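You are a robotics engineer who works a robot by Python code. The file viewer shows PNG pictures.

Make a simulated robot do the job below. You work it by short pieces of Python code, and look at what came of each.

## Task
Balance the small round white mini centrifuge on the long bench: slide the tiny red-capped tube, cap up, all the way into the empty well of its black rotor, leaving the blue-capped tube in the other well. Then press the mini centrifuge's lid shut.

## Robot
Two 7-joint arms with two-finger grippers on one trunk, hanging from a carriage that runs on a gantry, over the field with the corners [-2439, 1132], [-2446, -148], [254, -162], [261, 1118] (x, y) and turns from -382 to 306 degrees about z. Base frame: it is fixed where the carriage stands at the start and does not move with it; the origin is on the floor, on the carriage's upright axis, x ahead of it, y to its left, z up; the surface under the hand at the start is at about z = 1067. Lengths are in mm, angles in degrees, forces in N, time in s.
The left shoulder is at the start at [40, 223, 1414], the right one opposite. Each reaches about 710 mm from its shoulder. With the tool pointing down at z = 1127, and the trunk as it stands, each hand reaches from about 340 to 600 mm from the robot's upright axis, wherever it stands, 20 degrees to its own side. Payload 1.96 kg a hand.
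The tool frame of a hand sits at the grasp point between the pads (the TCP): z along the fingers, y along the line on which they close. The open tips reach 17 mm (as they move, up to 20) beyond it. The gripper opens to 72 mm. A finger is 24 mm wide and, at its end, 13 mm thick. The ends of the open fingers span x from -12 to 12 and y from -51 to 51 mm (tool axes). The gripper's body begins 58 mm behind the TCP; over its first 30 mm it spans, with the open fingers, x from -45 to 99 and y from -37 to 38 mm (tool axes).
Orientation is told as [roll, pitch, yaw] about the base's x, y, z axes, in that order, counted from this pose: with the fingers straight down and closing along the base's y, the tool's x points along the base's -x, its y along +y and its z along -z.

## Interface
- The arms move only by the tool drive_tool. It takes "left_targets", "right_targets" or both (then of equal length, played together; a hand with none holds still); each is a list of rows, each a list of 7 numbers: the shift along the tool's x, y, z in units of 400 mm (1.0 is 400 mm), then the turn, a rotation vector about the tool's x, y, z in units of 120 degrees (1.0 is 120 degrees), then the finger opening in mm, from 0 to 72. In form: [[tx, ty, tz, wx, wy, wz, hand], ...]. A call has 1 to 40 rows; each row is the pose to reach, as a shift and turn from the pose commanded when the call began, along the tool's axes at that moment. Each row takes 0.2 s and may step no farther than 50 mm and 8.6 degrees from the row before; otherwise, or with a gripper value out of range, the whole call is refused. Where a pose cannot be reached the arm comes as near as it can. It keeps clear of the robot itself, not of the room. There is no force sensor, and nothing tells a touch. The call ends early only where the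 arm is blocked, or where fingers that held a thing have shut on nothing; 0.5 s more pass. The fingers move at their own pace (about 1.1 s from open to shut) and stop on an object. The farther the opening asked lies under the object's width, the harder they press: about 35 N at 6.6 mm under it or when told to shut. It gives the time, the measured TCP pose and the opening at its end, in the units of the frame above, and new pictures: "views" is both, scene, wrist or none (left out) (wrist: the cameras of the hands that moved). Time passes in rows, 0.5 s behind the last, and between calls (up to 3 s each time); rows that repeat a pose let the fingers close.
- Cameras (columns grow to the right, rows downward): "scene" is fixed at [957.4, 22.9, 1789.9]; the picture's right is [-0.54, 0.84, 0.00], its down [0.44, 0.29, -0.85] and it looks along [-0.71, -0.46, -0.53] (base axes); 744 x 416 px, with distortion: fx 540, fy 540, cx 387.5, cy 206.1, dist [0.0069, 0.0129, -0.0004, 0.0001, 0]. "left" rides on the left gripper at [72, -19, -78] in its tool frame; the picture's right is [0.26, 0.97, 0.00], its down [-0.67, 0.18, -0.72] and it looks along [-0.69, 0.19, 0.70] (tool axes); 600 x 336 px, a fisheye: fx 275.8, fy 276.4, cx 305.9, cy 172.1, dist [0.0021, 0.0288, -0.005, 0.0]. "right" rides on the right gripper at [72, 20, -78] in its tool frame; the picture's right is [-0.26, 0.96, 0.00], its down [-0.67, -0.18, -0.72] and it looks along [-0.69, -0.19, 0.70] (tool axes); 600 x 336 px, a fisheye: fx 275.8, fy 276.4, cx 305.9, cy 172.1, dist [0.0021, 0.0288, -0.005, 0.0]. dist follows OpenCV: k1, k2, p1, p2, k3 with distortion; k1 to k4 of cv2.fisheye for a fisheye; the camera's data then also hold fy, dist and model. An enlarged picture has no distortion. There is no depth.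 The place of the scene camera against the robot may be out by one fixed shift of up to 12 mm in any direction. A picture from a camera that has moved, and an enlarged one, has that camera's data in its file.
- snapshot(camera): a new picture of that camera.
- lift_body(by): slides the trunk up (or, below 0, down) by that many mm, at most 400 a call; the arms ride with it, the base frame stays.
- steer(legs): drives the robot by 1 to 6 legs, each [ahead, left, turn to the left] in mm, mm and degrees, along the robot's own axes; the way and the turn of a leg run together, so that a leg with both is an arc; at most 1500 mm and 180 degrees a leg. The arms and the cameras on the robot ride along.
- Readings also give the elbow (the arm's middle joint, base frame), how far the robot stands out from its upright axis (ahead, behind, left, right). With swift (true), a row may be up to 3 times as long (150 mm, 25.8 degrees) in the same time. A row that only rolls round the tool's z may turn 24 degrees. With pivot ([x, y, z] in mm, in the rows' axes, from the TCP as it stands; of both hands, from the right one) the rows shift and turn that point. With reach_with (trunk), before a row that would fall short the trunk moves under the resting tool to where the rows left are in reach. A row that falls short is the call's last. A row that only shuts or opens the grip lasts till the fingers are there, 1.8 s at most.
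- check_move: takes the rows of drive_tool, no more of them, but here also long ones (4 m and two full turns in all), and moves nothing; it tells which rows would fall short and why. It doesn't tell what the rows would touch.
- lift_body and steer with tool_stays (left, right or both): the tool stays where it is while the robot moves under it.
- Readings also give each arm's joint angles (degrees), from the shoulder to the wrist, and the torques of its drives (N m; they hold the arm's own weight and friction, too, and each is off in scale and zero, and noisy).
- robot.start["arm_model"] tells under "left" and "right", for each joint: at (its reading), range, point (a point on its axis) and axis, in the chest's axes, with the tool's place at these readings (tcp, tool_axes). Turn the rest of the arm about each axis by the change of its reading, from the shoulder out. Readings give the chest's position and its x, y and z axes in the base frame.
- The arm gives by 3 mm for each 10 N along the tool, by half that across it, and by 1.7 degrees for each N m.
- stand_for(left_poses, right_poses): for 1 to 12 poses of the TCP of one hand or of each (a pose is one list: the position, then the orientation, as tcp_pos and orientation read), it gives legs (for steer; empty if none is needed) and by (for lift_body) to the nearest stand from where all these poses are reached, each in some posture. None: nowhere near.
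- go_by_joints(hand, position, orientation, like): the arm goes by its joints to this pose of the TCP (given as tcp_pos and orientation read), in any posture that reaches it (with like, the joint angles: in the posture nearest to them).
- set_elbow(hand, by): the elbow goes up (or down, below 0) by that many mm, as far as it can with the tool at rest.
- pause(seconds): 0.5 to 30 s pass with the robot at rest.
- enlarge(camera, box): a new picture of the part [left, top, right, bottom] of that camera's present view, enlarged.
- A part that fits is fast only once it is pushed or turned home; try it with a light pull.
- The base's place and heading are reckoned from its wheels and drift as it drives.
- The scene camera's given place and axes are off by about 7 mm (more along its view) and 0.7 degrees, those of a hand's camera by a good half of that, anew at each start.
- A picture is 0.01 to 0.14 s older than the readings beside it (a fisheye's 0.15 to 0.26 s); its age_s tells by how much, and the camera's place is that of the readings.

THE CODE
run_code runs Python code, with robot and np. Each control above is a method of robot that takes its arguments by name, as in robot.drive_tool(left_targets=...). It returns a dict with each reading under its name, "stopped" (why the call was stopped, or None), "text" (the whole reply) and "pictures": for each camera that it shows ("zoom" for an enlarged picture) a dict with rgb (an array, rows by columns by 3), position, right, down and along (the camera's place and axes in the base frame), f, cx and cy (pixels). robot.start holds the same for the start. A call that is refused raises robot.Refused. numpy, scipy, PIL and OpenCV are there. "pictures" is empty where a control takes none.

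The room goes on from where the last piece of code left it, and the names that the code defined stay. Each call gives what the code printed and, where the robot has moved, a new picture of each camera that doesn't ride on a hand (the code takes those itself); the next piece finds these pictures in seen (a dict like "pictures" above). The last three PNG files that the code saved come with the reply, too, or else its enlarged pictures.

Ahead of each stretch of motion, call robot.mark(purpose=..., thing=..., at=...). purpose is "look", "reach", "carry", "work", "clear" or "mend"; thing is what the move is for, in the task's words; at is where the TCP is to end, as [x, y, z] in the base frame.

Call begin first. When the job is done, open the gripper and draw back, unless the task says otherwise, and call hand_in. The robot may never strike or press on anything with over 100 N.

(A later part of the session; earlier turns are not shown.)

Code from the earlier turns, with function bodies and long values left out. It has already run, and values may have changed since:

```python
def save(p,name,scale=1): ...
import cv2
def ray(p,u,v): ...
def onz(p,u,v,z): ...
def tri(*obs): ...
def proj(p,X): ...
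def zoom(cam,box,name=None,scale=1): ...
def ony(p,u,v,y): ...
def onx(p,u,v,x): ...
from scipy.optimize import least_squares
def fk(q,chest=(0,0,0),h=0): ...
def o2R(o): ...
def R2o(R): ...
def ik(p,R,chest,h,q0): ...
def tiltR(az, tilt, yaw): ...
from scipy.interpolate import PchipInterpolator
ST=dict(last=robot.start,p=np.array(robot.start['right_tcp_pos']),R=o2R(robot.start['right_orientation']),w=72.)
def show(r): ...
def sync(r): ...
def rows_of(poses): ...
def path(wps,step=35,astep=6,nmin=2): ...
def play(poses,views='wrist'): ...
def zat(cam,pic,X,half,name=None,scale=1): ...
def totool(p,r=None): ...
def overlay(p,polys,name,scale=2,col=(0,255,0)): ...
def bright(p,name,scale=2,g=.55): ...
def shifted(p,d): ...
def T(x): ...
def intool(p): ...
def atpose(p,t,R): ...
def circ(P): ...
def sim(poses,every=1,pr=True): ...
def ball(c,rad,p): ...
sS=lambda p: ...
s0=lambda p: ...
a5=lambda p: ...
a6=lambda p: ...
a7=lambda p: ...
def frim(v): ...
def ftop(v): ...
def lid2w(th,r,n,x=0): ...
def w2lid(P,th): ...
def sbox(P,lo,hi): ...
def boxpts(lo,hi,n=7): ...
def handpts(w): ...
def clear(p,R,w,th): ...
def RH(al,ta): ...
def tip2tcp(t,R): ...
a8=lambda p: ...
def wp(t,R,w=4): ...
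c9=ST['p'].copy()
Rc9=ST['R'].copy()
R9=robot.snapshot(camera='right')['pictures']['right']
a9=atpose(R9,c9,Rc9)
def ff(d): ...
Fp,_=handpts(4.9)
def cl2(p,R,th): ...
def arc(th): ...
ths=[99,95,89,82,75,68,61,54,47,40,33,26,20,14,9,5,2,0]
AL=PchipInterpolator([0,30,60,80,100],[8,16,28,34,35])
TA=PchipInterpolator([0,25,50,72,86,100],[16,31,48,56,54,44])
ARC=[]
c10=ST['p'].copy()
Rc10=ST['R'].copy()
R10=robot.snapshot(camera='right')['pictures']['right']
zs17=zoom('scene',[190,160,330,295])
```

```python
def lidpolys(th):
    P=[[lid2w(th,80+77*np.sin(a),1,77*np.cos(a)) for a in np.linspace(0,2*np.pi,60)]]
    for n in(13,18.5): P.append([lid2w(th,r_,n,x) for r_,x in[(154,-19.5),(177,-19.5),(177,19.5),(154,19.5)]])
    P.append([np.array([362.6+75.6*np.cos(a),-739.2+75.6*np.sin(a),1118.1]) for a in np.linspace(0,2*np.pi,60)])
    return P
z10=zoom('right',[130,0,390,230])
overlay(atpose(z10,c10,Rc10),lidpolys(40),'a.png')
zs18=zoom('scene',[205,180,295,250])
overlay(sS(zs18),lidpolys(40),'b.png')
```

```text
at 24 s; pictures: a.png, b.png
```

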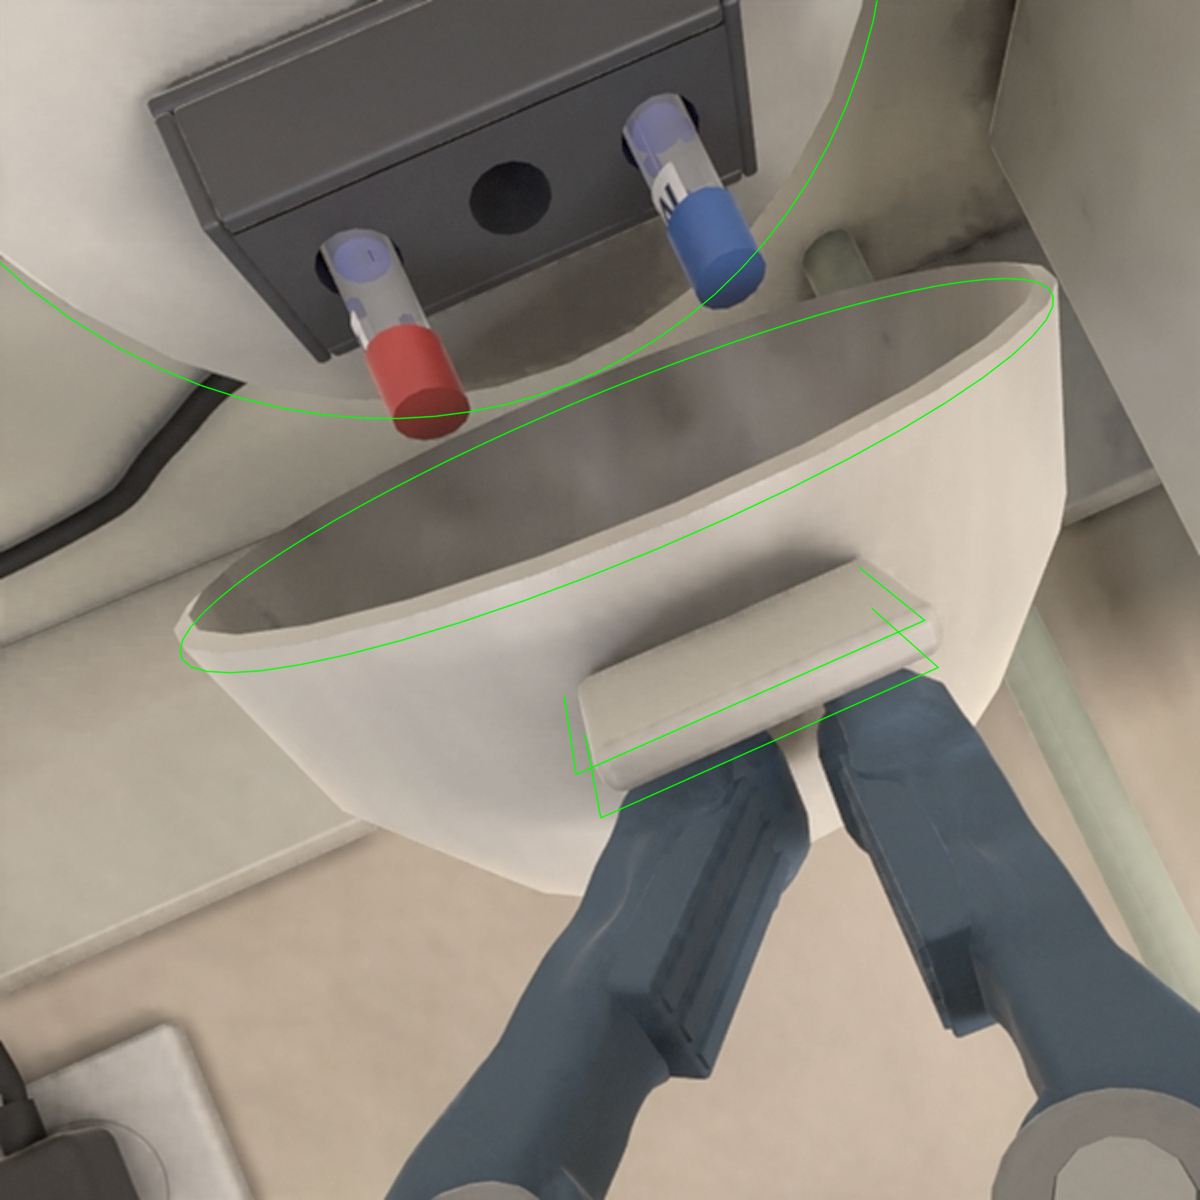

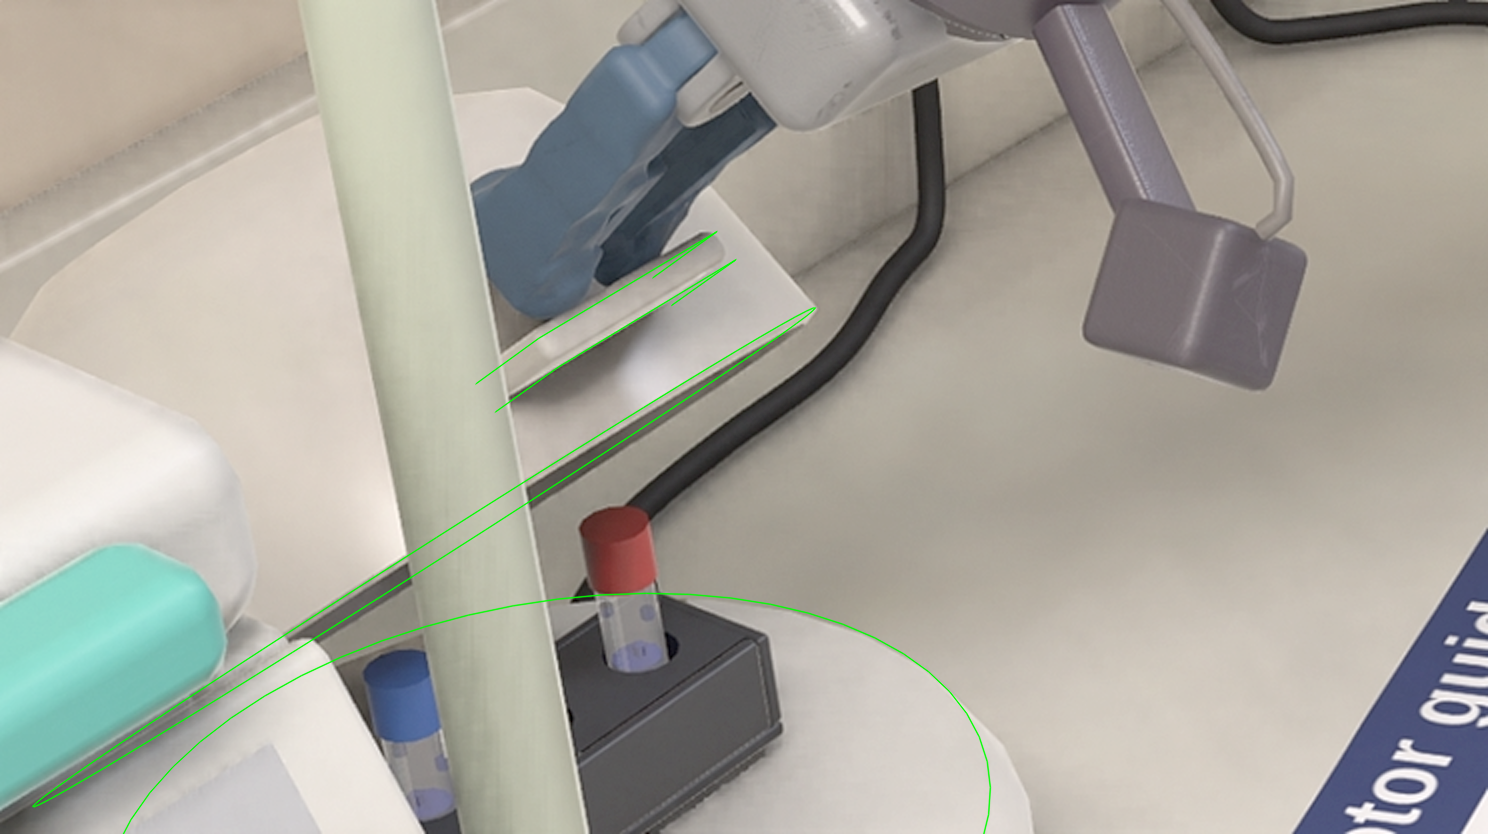

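```python
rest=[(p+np.array([0.5,-2,0]),R,w) for p,R,w in ARC[10:]]
p,R,w=rest[-1];rest.append((p+[0,0,-3.5],R,w))
robot.mark(purpose='work',thing="mini centrifuge's lid",at=[float(v) for v in rest[-1][0]])
r=play(rest);c11=ST['p'].copy();Rc11=ST['R'].copy();print(c11,R2o(Rc11))
R11=robot.snapshot(camera='right')['pictures']['right']
z11=zoom('right',[150,0,430,250]);bright(z11,'a.png',2,.9)
zs19=zoom('scene',[215,215,305,295]);bright(zs19,'b.png',2,1.)
```

```text
stopped None t 26.3 tcp [361.6, -646.3, 1158.9] [7.8, -16.1, -89.9] w 3.4
 q [134.5, -7.5, -92.8, 118.2, -61.8, -27.1, 53.6] tau [5.93, -1.66, -1.79, -2.27, -0.23, 0.05, 0.12] elbow [344.0, -365.3, 1399.7] chest [122.3, -148.1, 1213.8] base [122.4, -148.0, -0.1]
[ 363.5 -646.4 1154.5] [  8. -16. -90.]
at 26 s; pictures: scene, a.png, b.png
```

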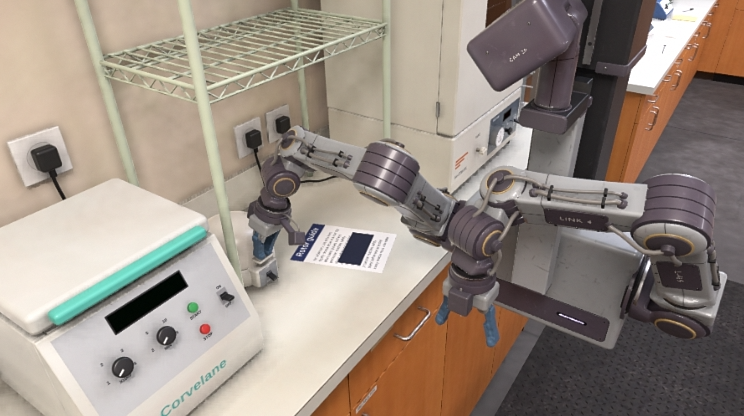

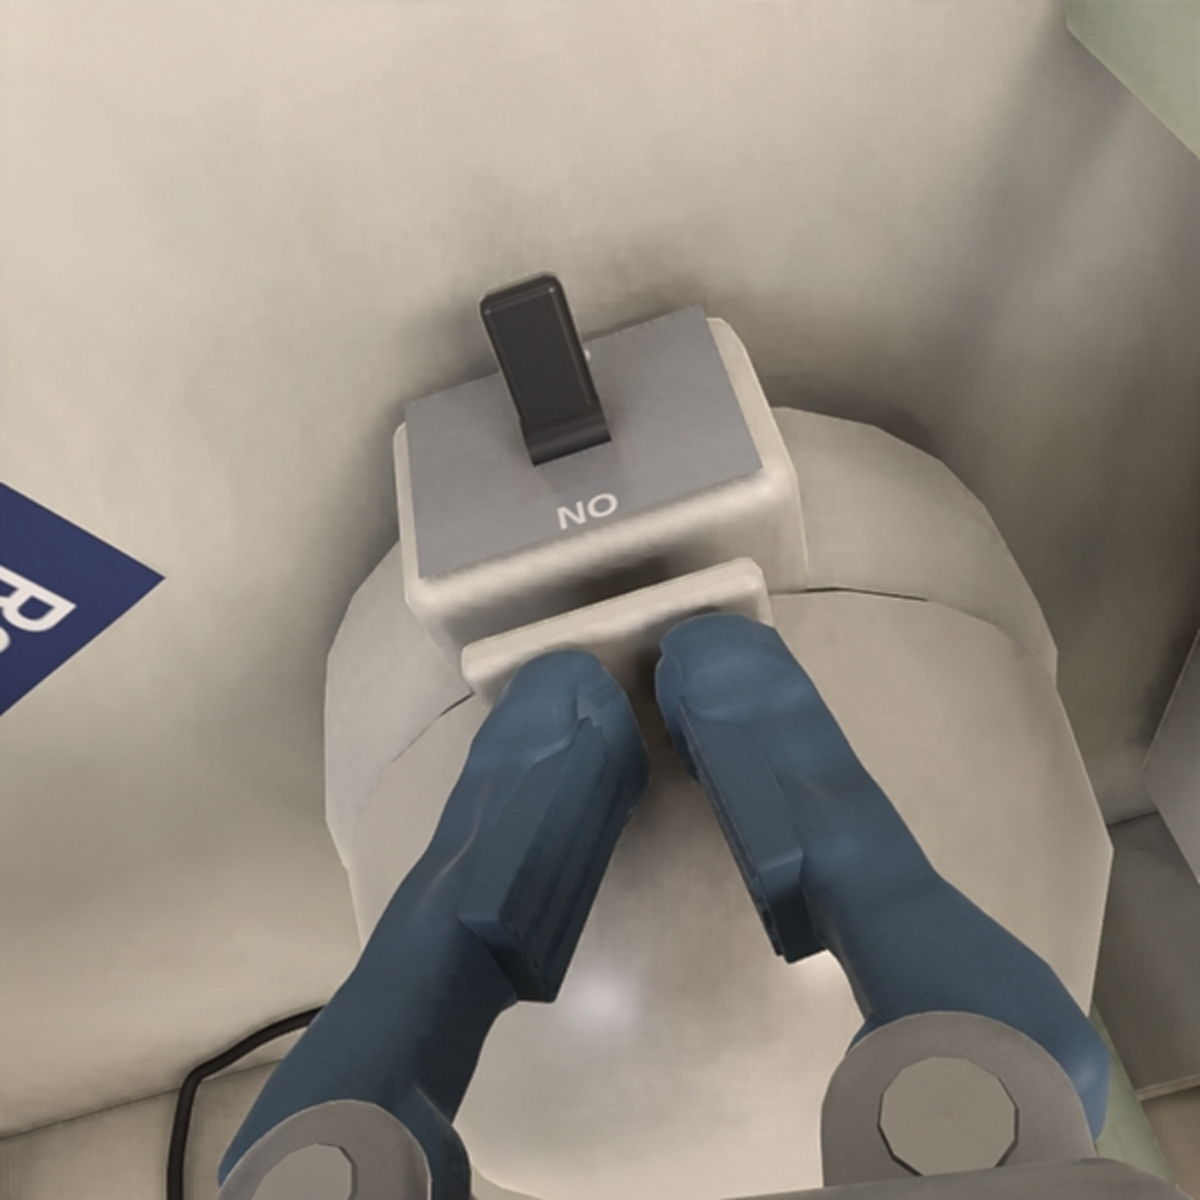

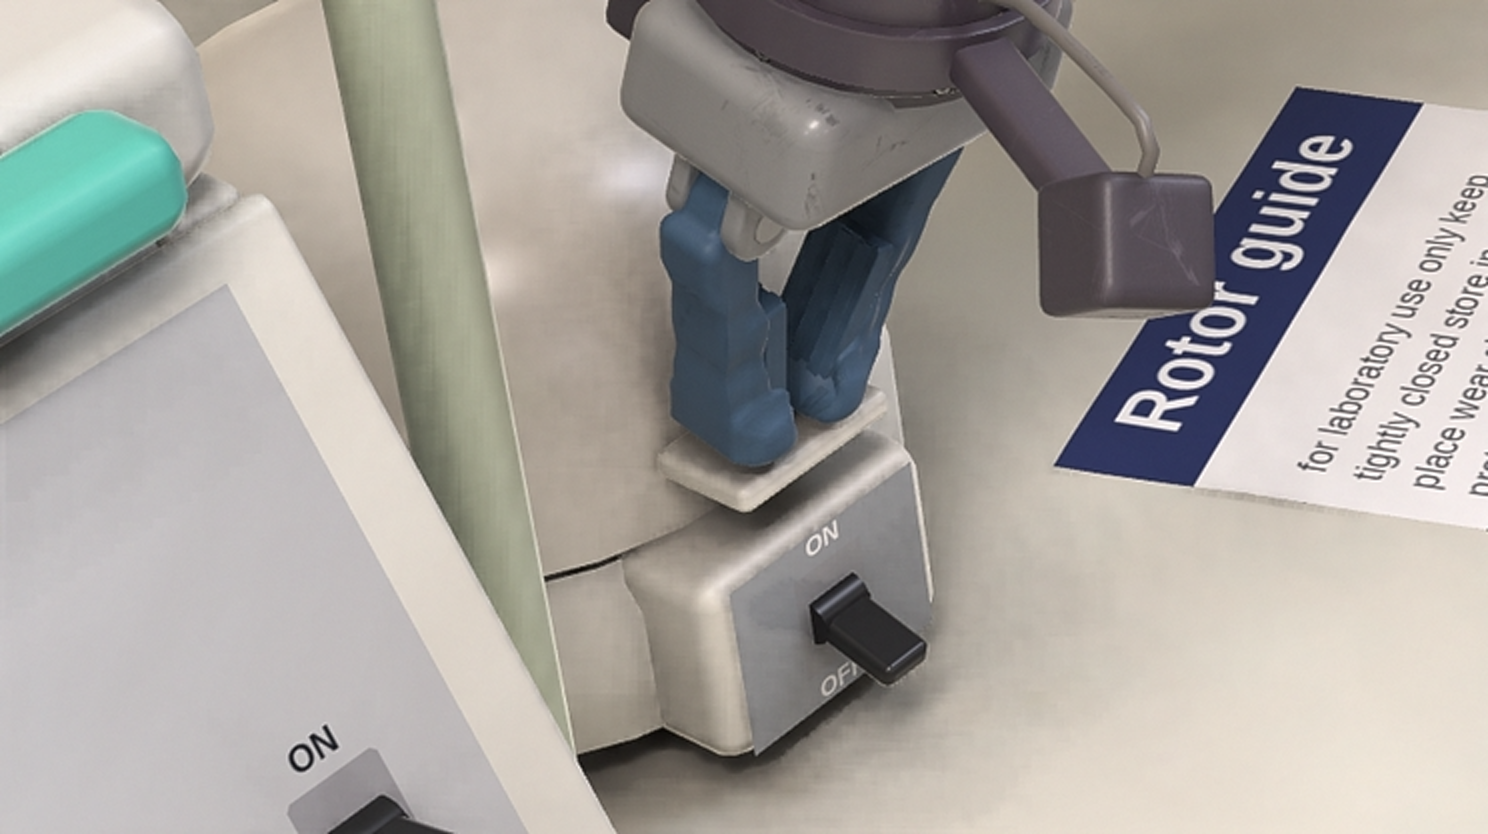

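```python
zA=zoom('scene',[235,250,290,285])
p=ST['p']+[0,0,-2.5]
robot.mark(purpose='work',thing="mini centrifuge's lid",at=[float(v) for v in p])
r=play([(p,ST['R'],4)])
zB=zoom('scene',[235,250,290,285])
overlay(sS(zA),lidpolys(0),'a.png');bright(zB,'b.png',2,.7)
def shift_px(A,B,box):
    l,t,r_,b=box;g=lambda z:cv2.cvtColor(z['rgb'].astype(np.uint8),cv2.COLOR_RGB2GRAY)
    m=cv2.matchTemplate(g(B)[max(0,t-25):b+25,l-25:r_+25],g(A)[t:b,l:r_],cv2.TM_CCOEFF_NORMED);_,s,_,loc=cv2.minMaxLoc(m);return loc[0]-25,loc[1]-(t-max(0,t-25)),round(s,2)
u,v=proj(sS(zA),lid2w(0,177,14,19.5)).astype(int);tabbox=(u-30,v-14,u+22,v+14)
print('tab',shift_px(zA,zB,tabbox))
```

```text
stopped None t 26.8 tcp [361.5, -646.0, 1158.5] [7.7, -15.9, -89.9] w 3.1
 q [134.5, -7.5, -92.8, 118.2, -61.8, -27.2, 53.6] tau [4.92, -0.16, -1.55, -1.1, 0.09, 0.21, 0.0] elbow [344.0, -365.3, 1399.7] chest [122.5, -147.9, 1213.8] base [122.4, -147.9, -0.1]
tab (1, np.int64(2), 0.98)
at 27 s; pictures: scene, a.png, b.png
```

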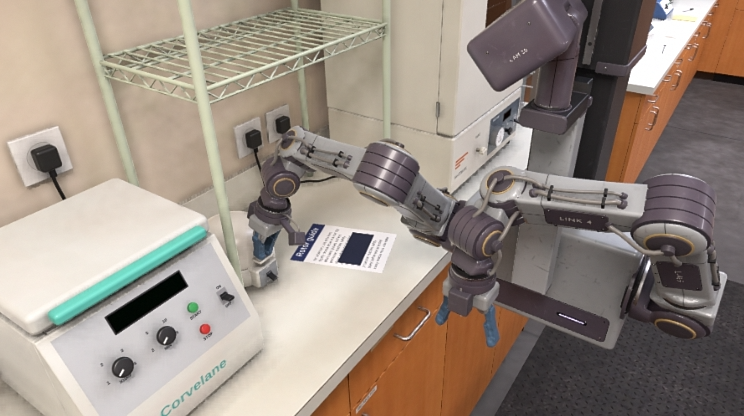

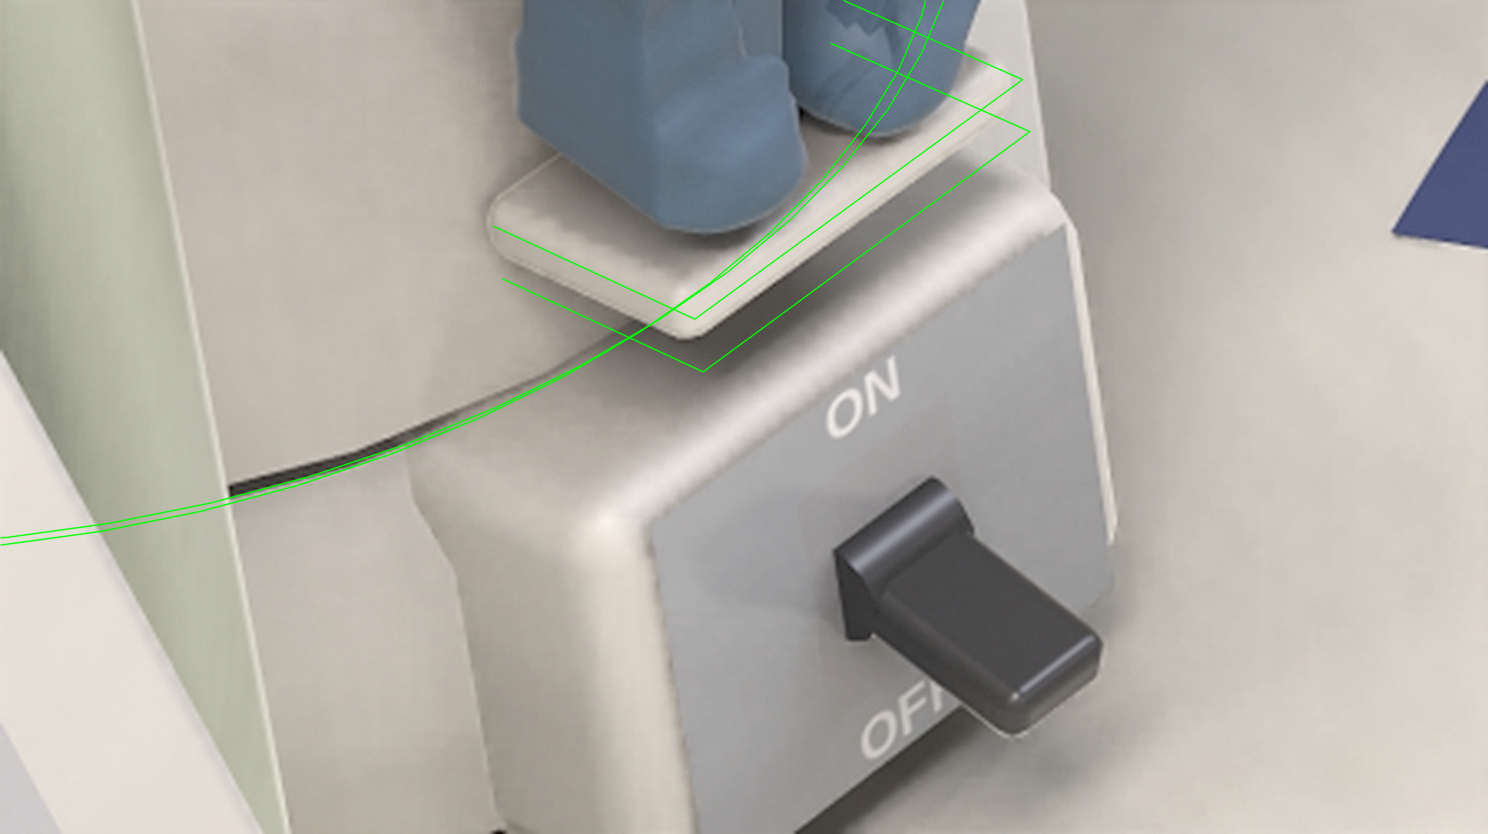

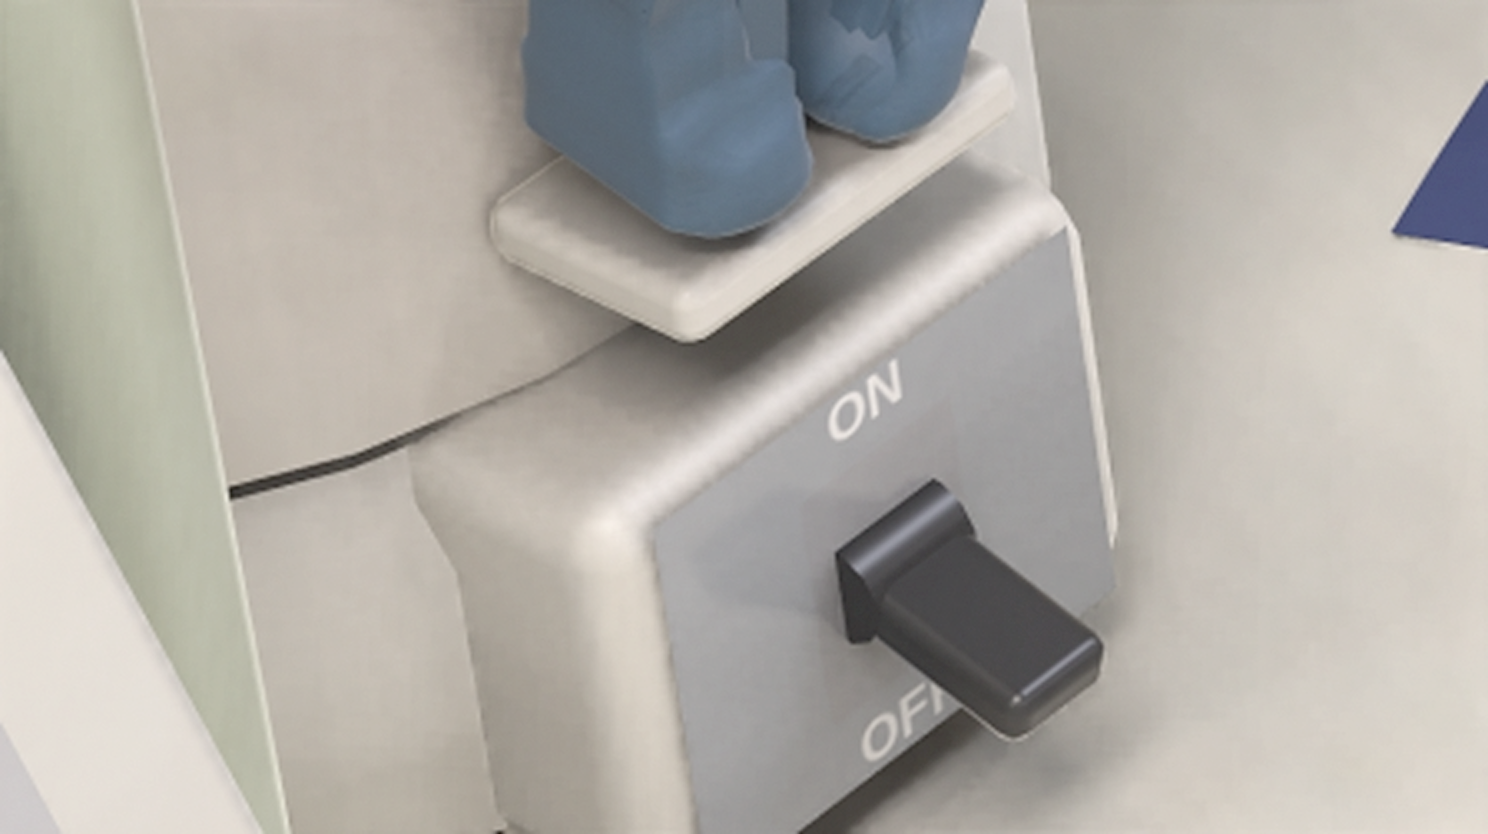

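```python
Rk=ST['R'];p=ST['p']
pb=path([(p+[0,3,20],Rk,4),(p+[-4,30,52],Rk,40),((350,-560,1230),Rk,72)],step=30)
sim(pb)
robot.mark(purpose='clear',thing="mini centrifuge's lid",at=[350,-560,1230])
r=play(pb)
```

```text
0 [ 363.5 -644.8 1166.2] [135.6  -8.  -93.7 117.8 -62.2 -28.6  53.8] 0.0 el [ 344.2 -362.3 1402.1] shelf 120 post 89
1 [ 362.4 -634.3 1187.8] [137.9 -10.8 -95.5 117.5 -63.6 -32.8  55.3] 0.0 el [ 335.1 -349.2 1409.5] shelf 112 post 90
2 [ 359.  -613.1 1206.4] [140.  -15.7 -97.3 119.4 -65.1 -37.   56.5] 0.0 el [ 325.6 -326.7 1413.8] shelf 117 post 98
3 [ 355.2 -589.9 1220. ] [141.5 -21.  -98.8 121.9 -66.6 -40.7  57.9] 0.0 el [ 316.3 -303.3 1414.7] shelf 127 post 110
4 [ 351.8 -570.  1227.6] [ 133.2  -22.5 -111.1  123.   -80.4  -40.3   61.3] 0.0 el [ 338.2 -295.1 1392.6] shelf 136 post 123
5 [ 350. -560. 1230.] [ 131.8  -22.5 -113.8  123.3  -83.5  -40.8   61.9] 5.1 el [ 341.4 -294.7 1389.2] shelf 137 post 130
stopped None t 28.8 tcp [351.9, -569.0, 1228.0] [7.8, -16.0, -89.9] w 71.8
 q [133.2, -23.0, -110.5, 122.5, -80.5, -40.4, 62.2] tau [7.41, -1.63, -3.9, -3.87, 0.24, 0.15, 0.1] elbow [333.6, -293.0, 1392.4] chest [121.6, -147.6, 1214.0] base [122.5, -148.0, -0.1]
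at 29 s; pictures: scene
```

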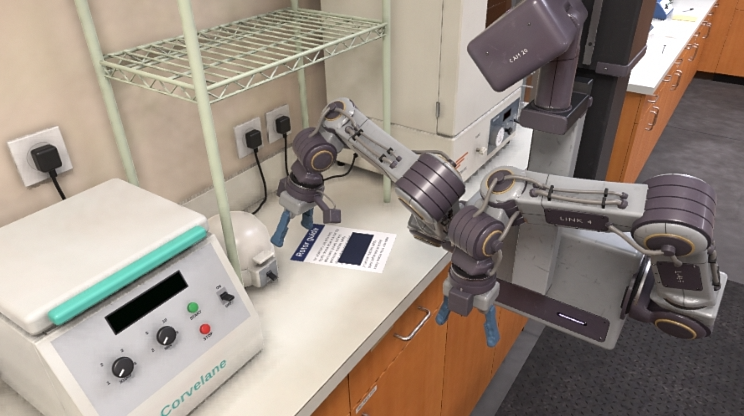

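```python
zC=zoom('scene',[235,250,290,285]);print('tab against first press',shift_px(zA,zC,tabbox))
zD=zoom('scene',[205,205,295,295]);bright(zD,'a.png',2,1.)
R12=robot.snapshot(camera='right')['pictures']['right']
z12=zat('right',R12,(362,-690,1125),75);bright(z12,'b.png',2,1.)
bright(zC,'c.png',2,.7)
```

```text
tab against first press (0, np.int64(0), 0.99)
at 29 s; pictures: a.png, b.png, c.png
```

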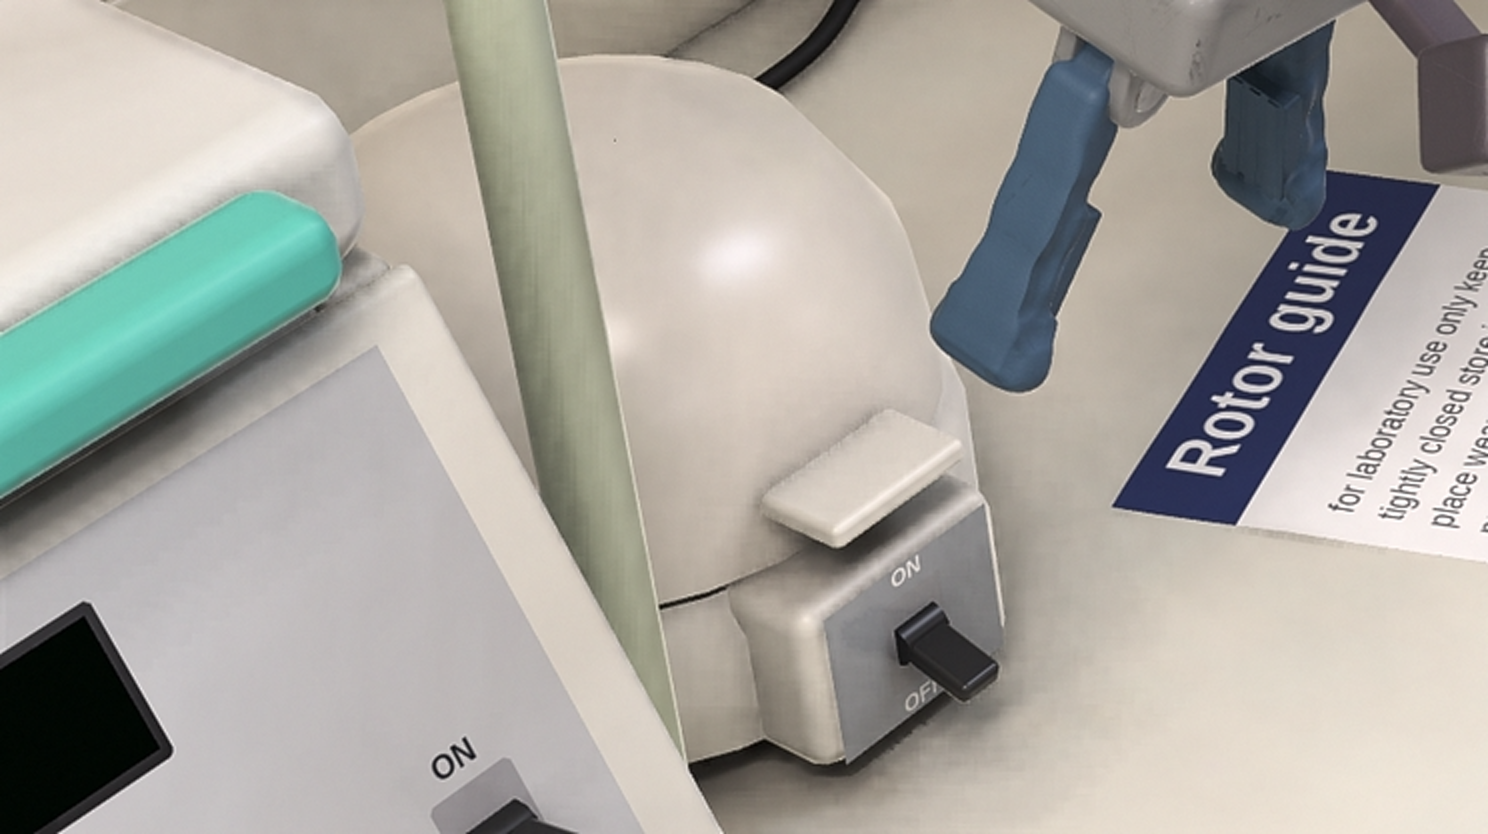

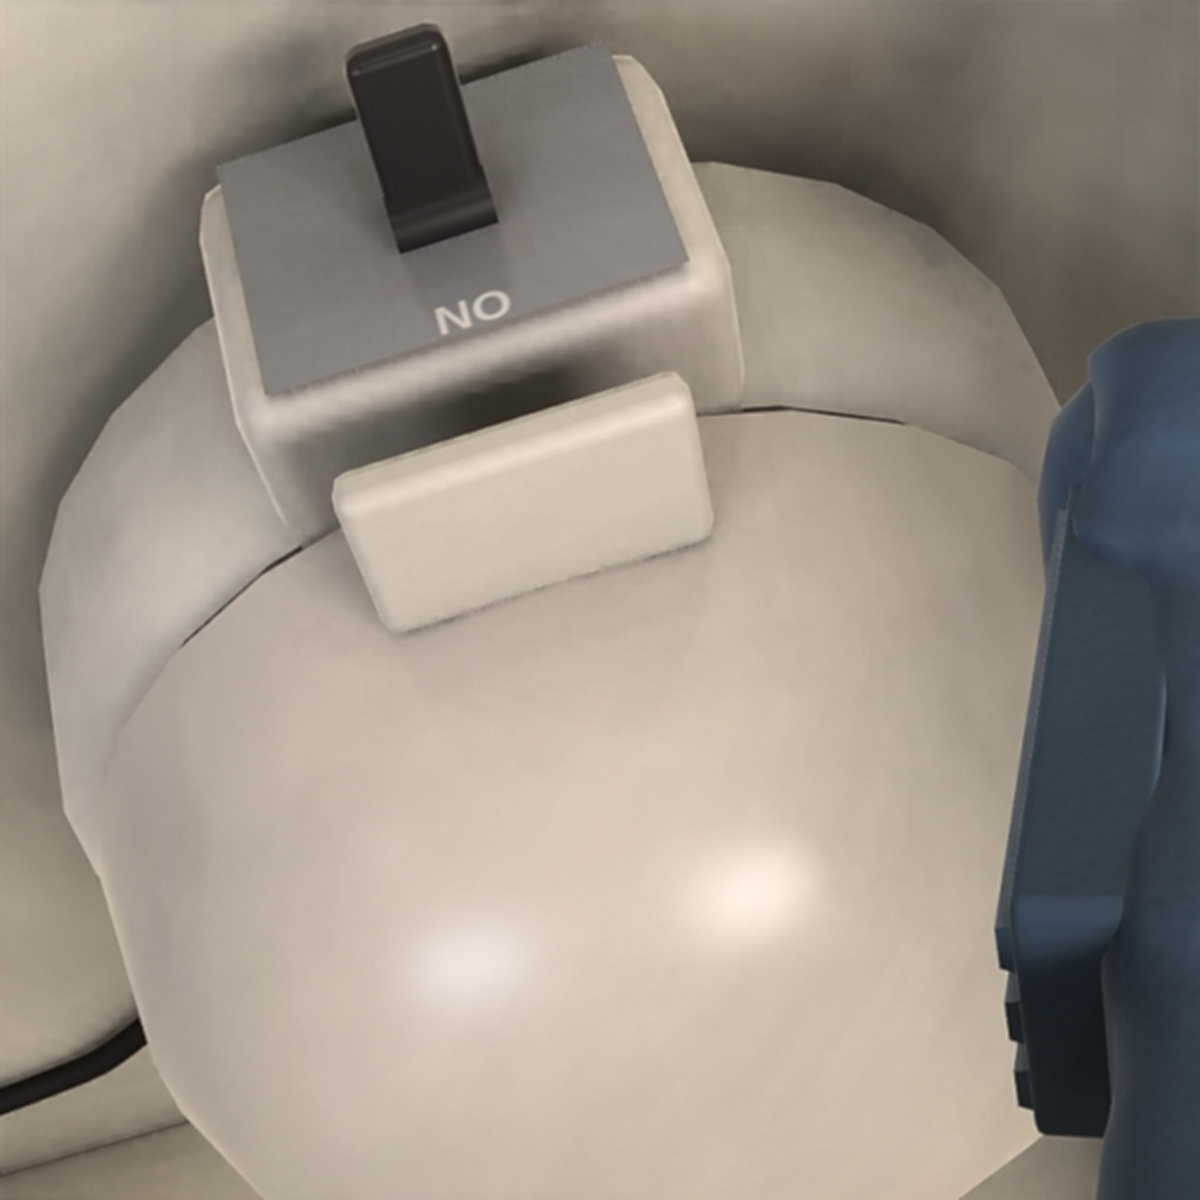

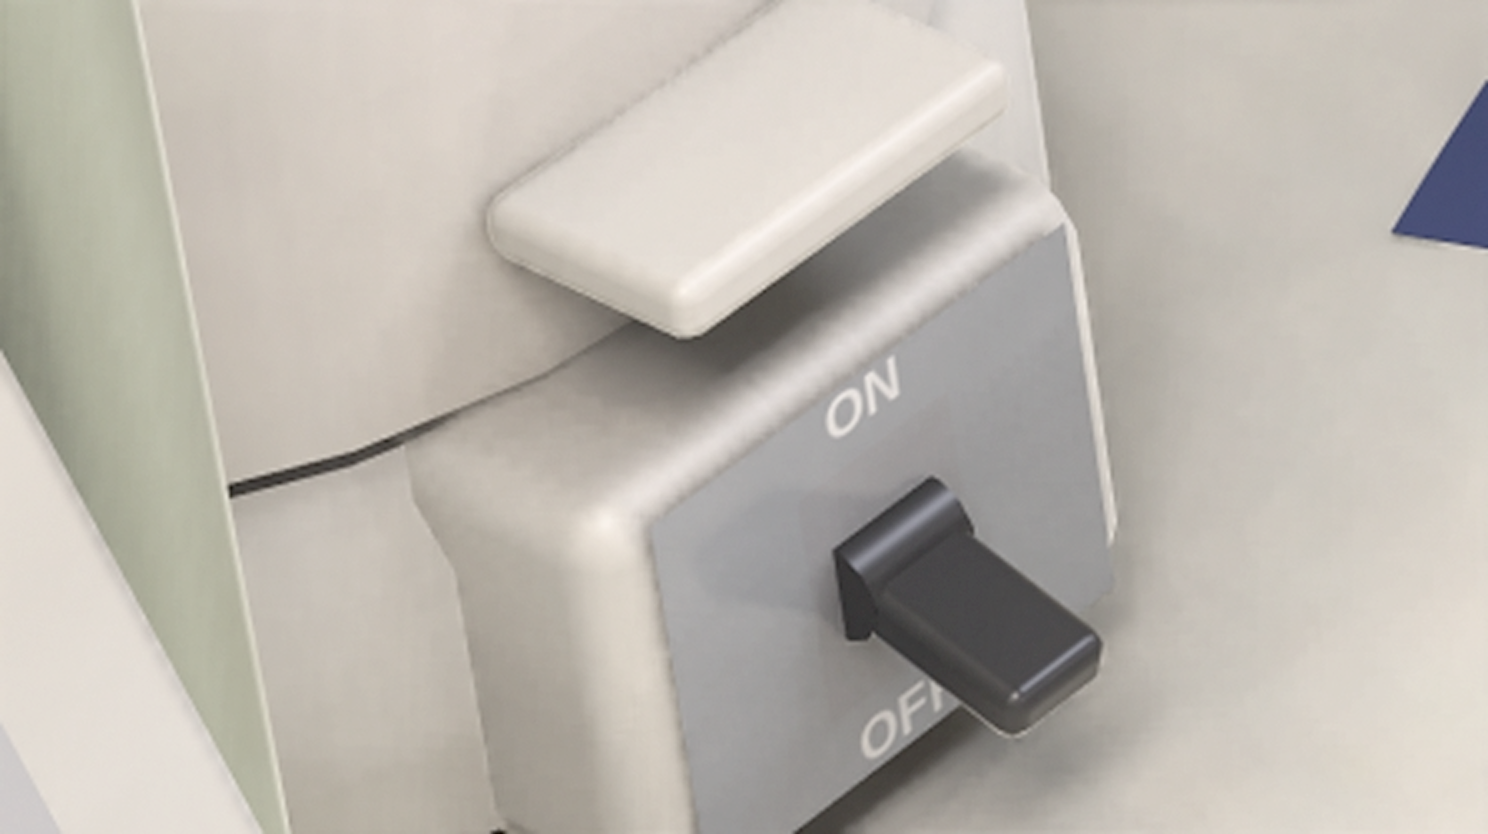

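Request:
hand_in()

```text
Handed in.
```

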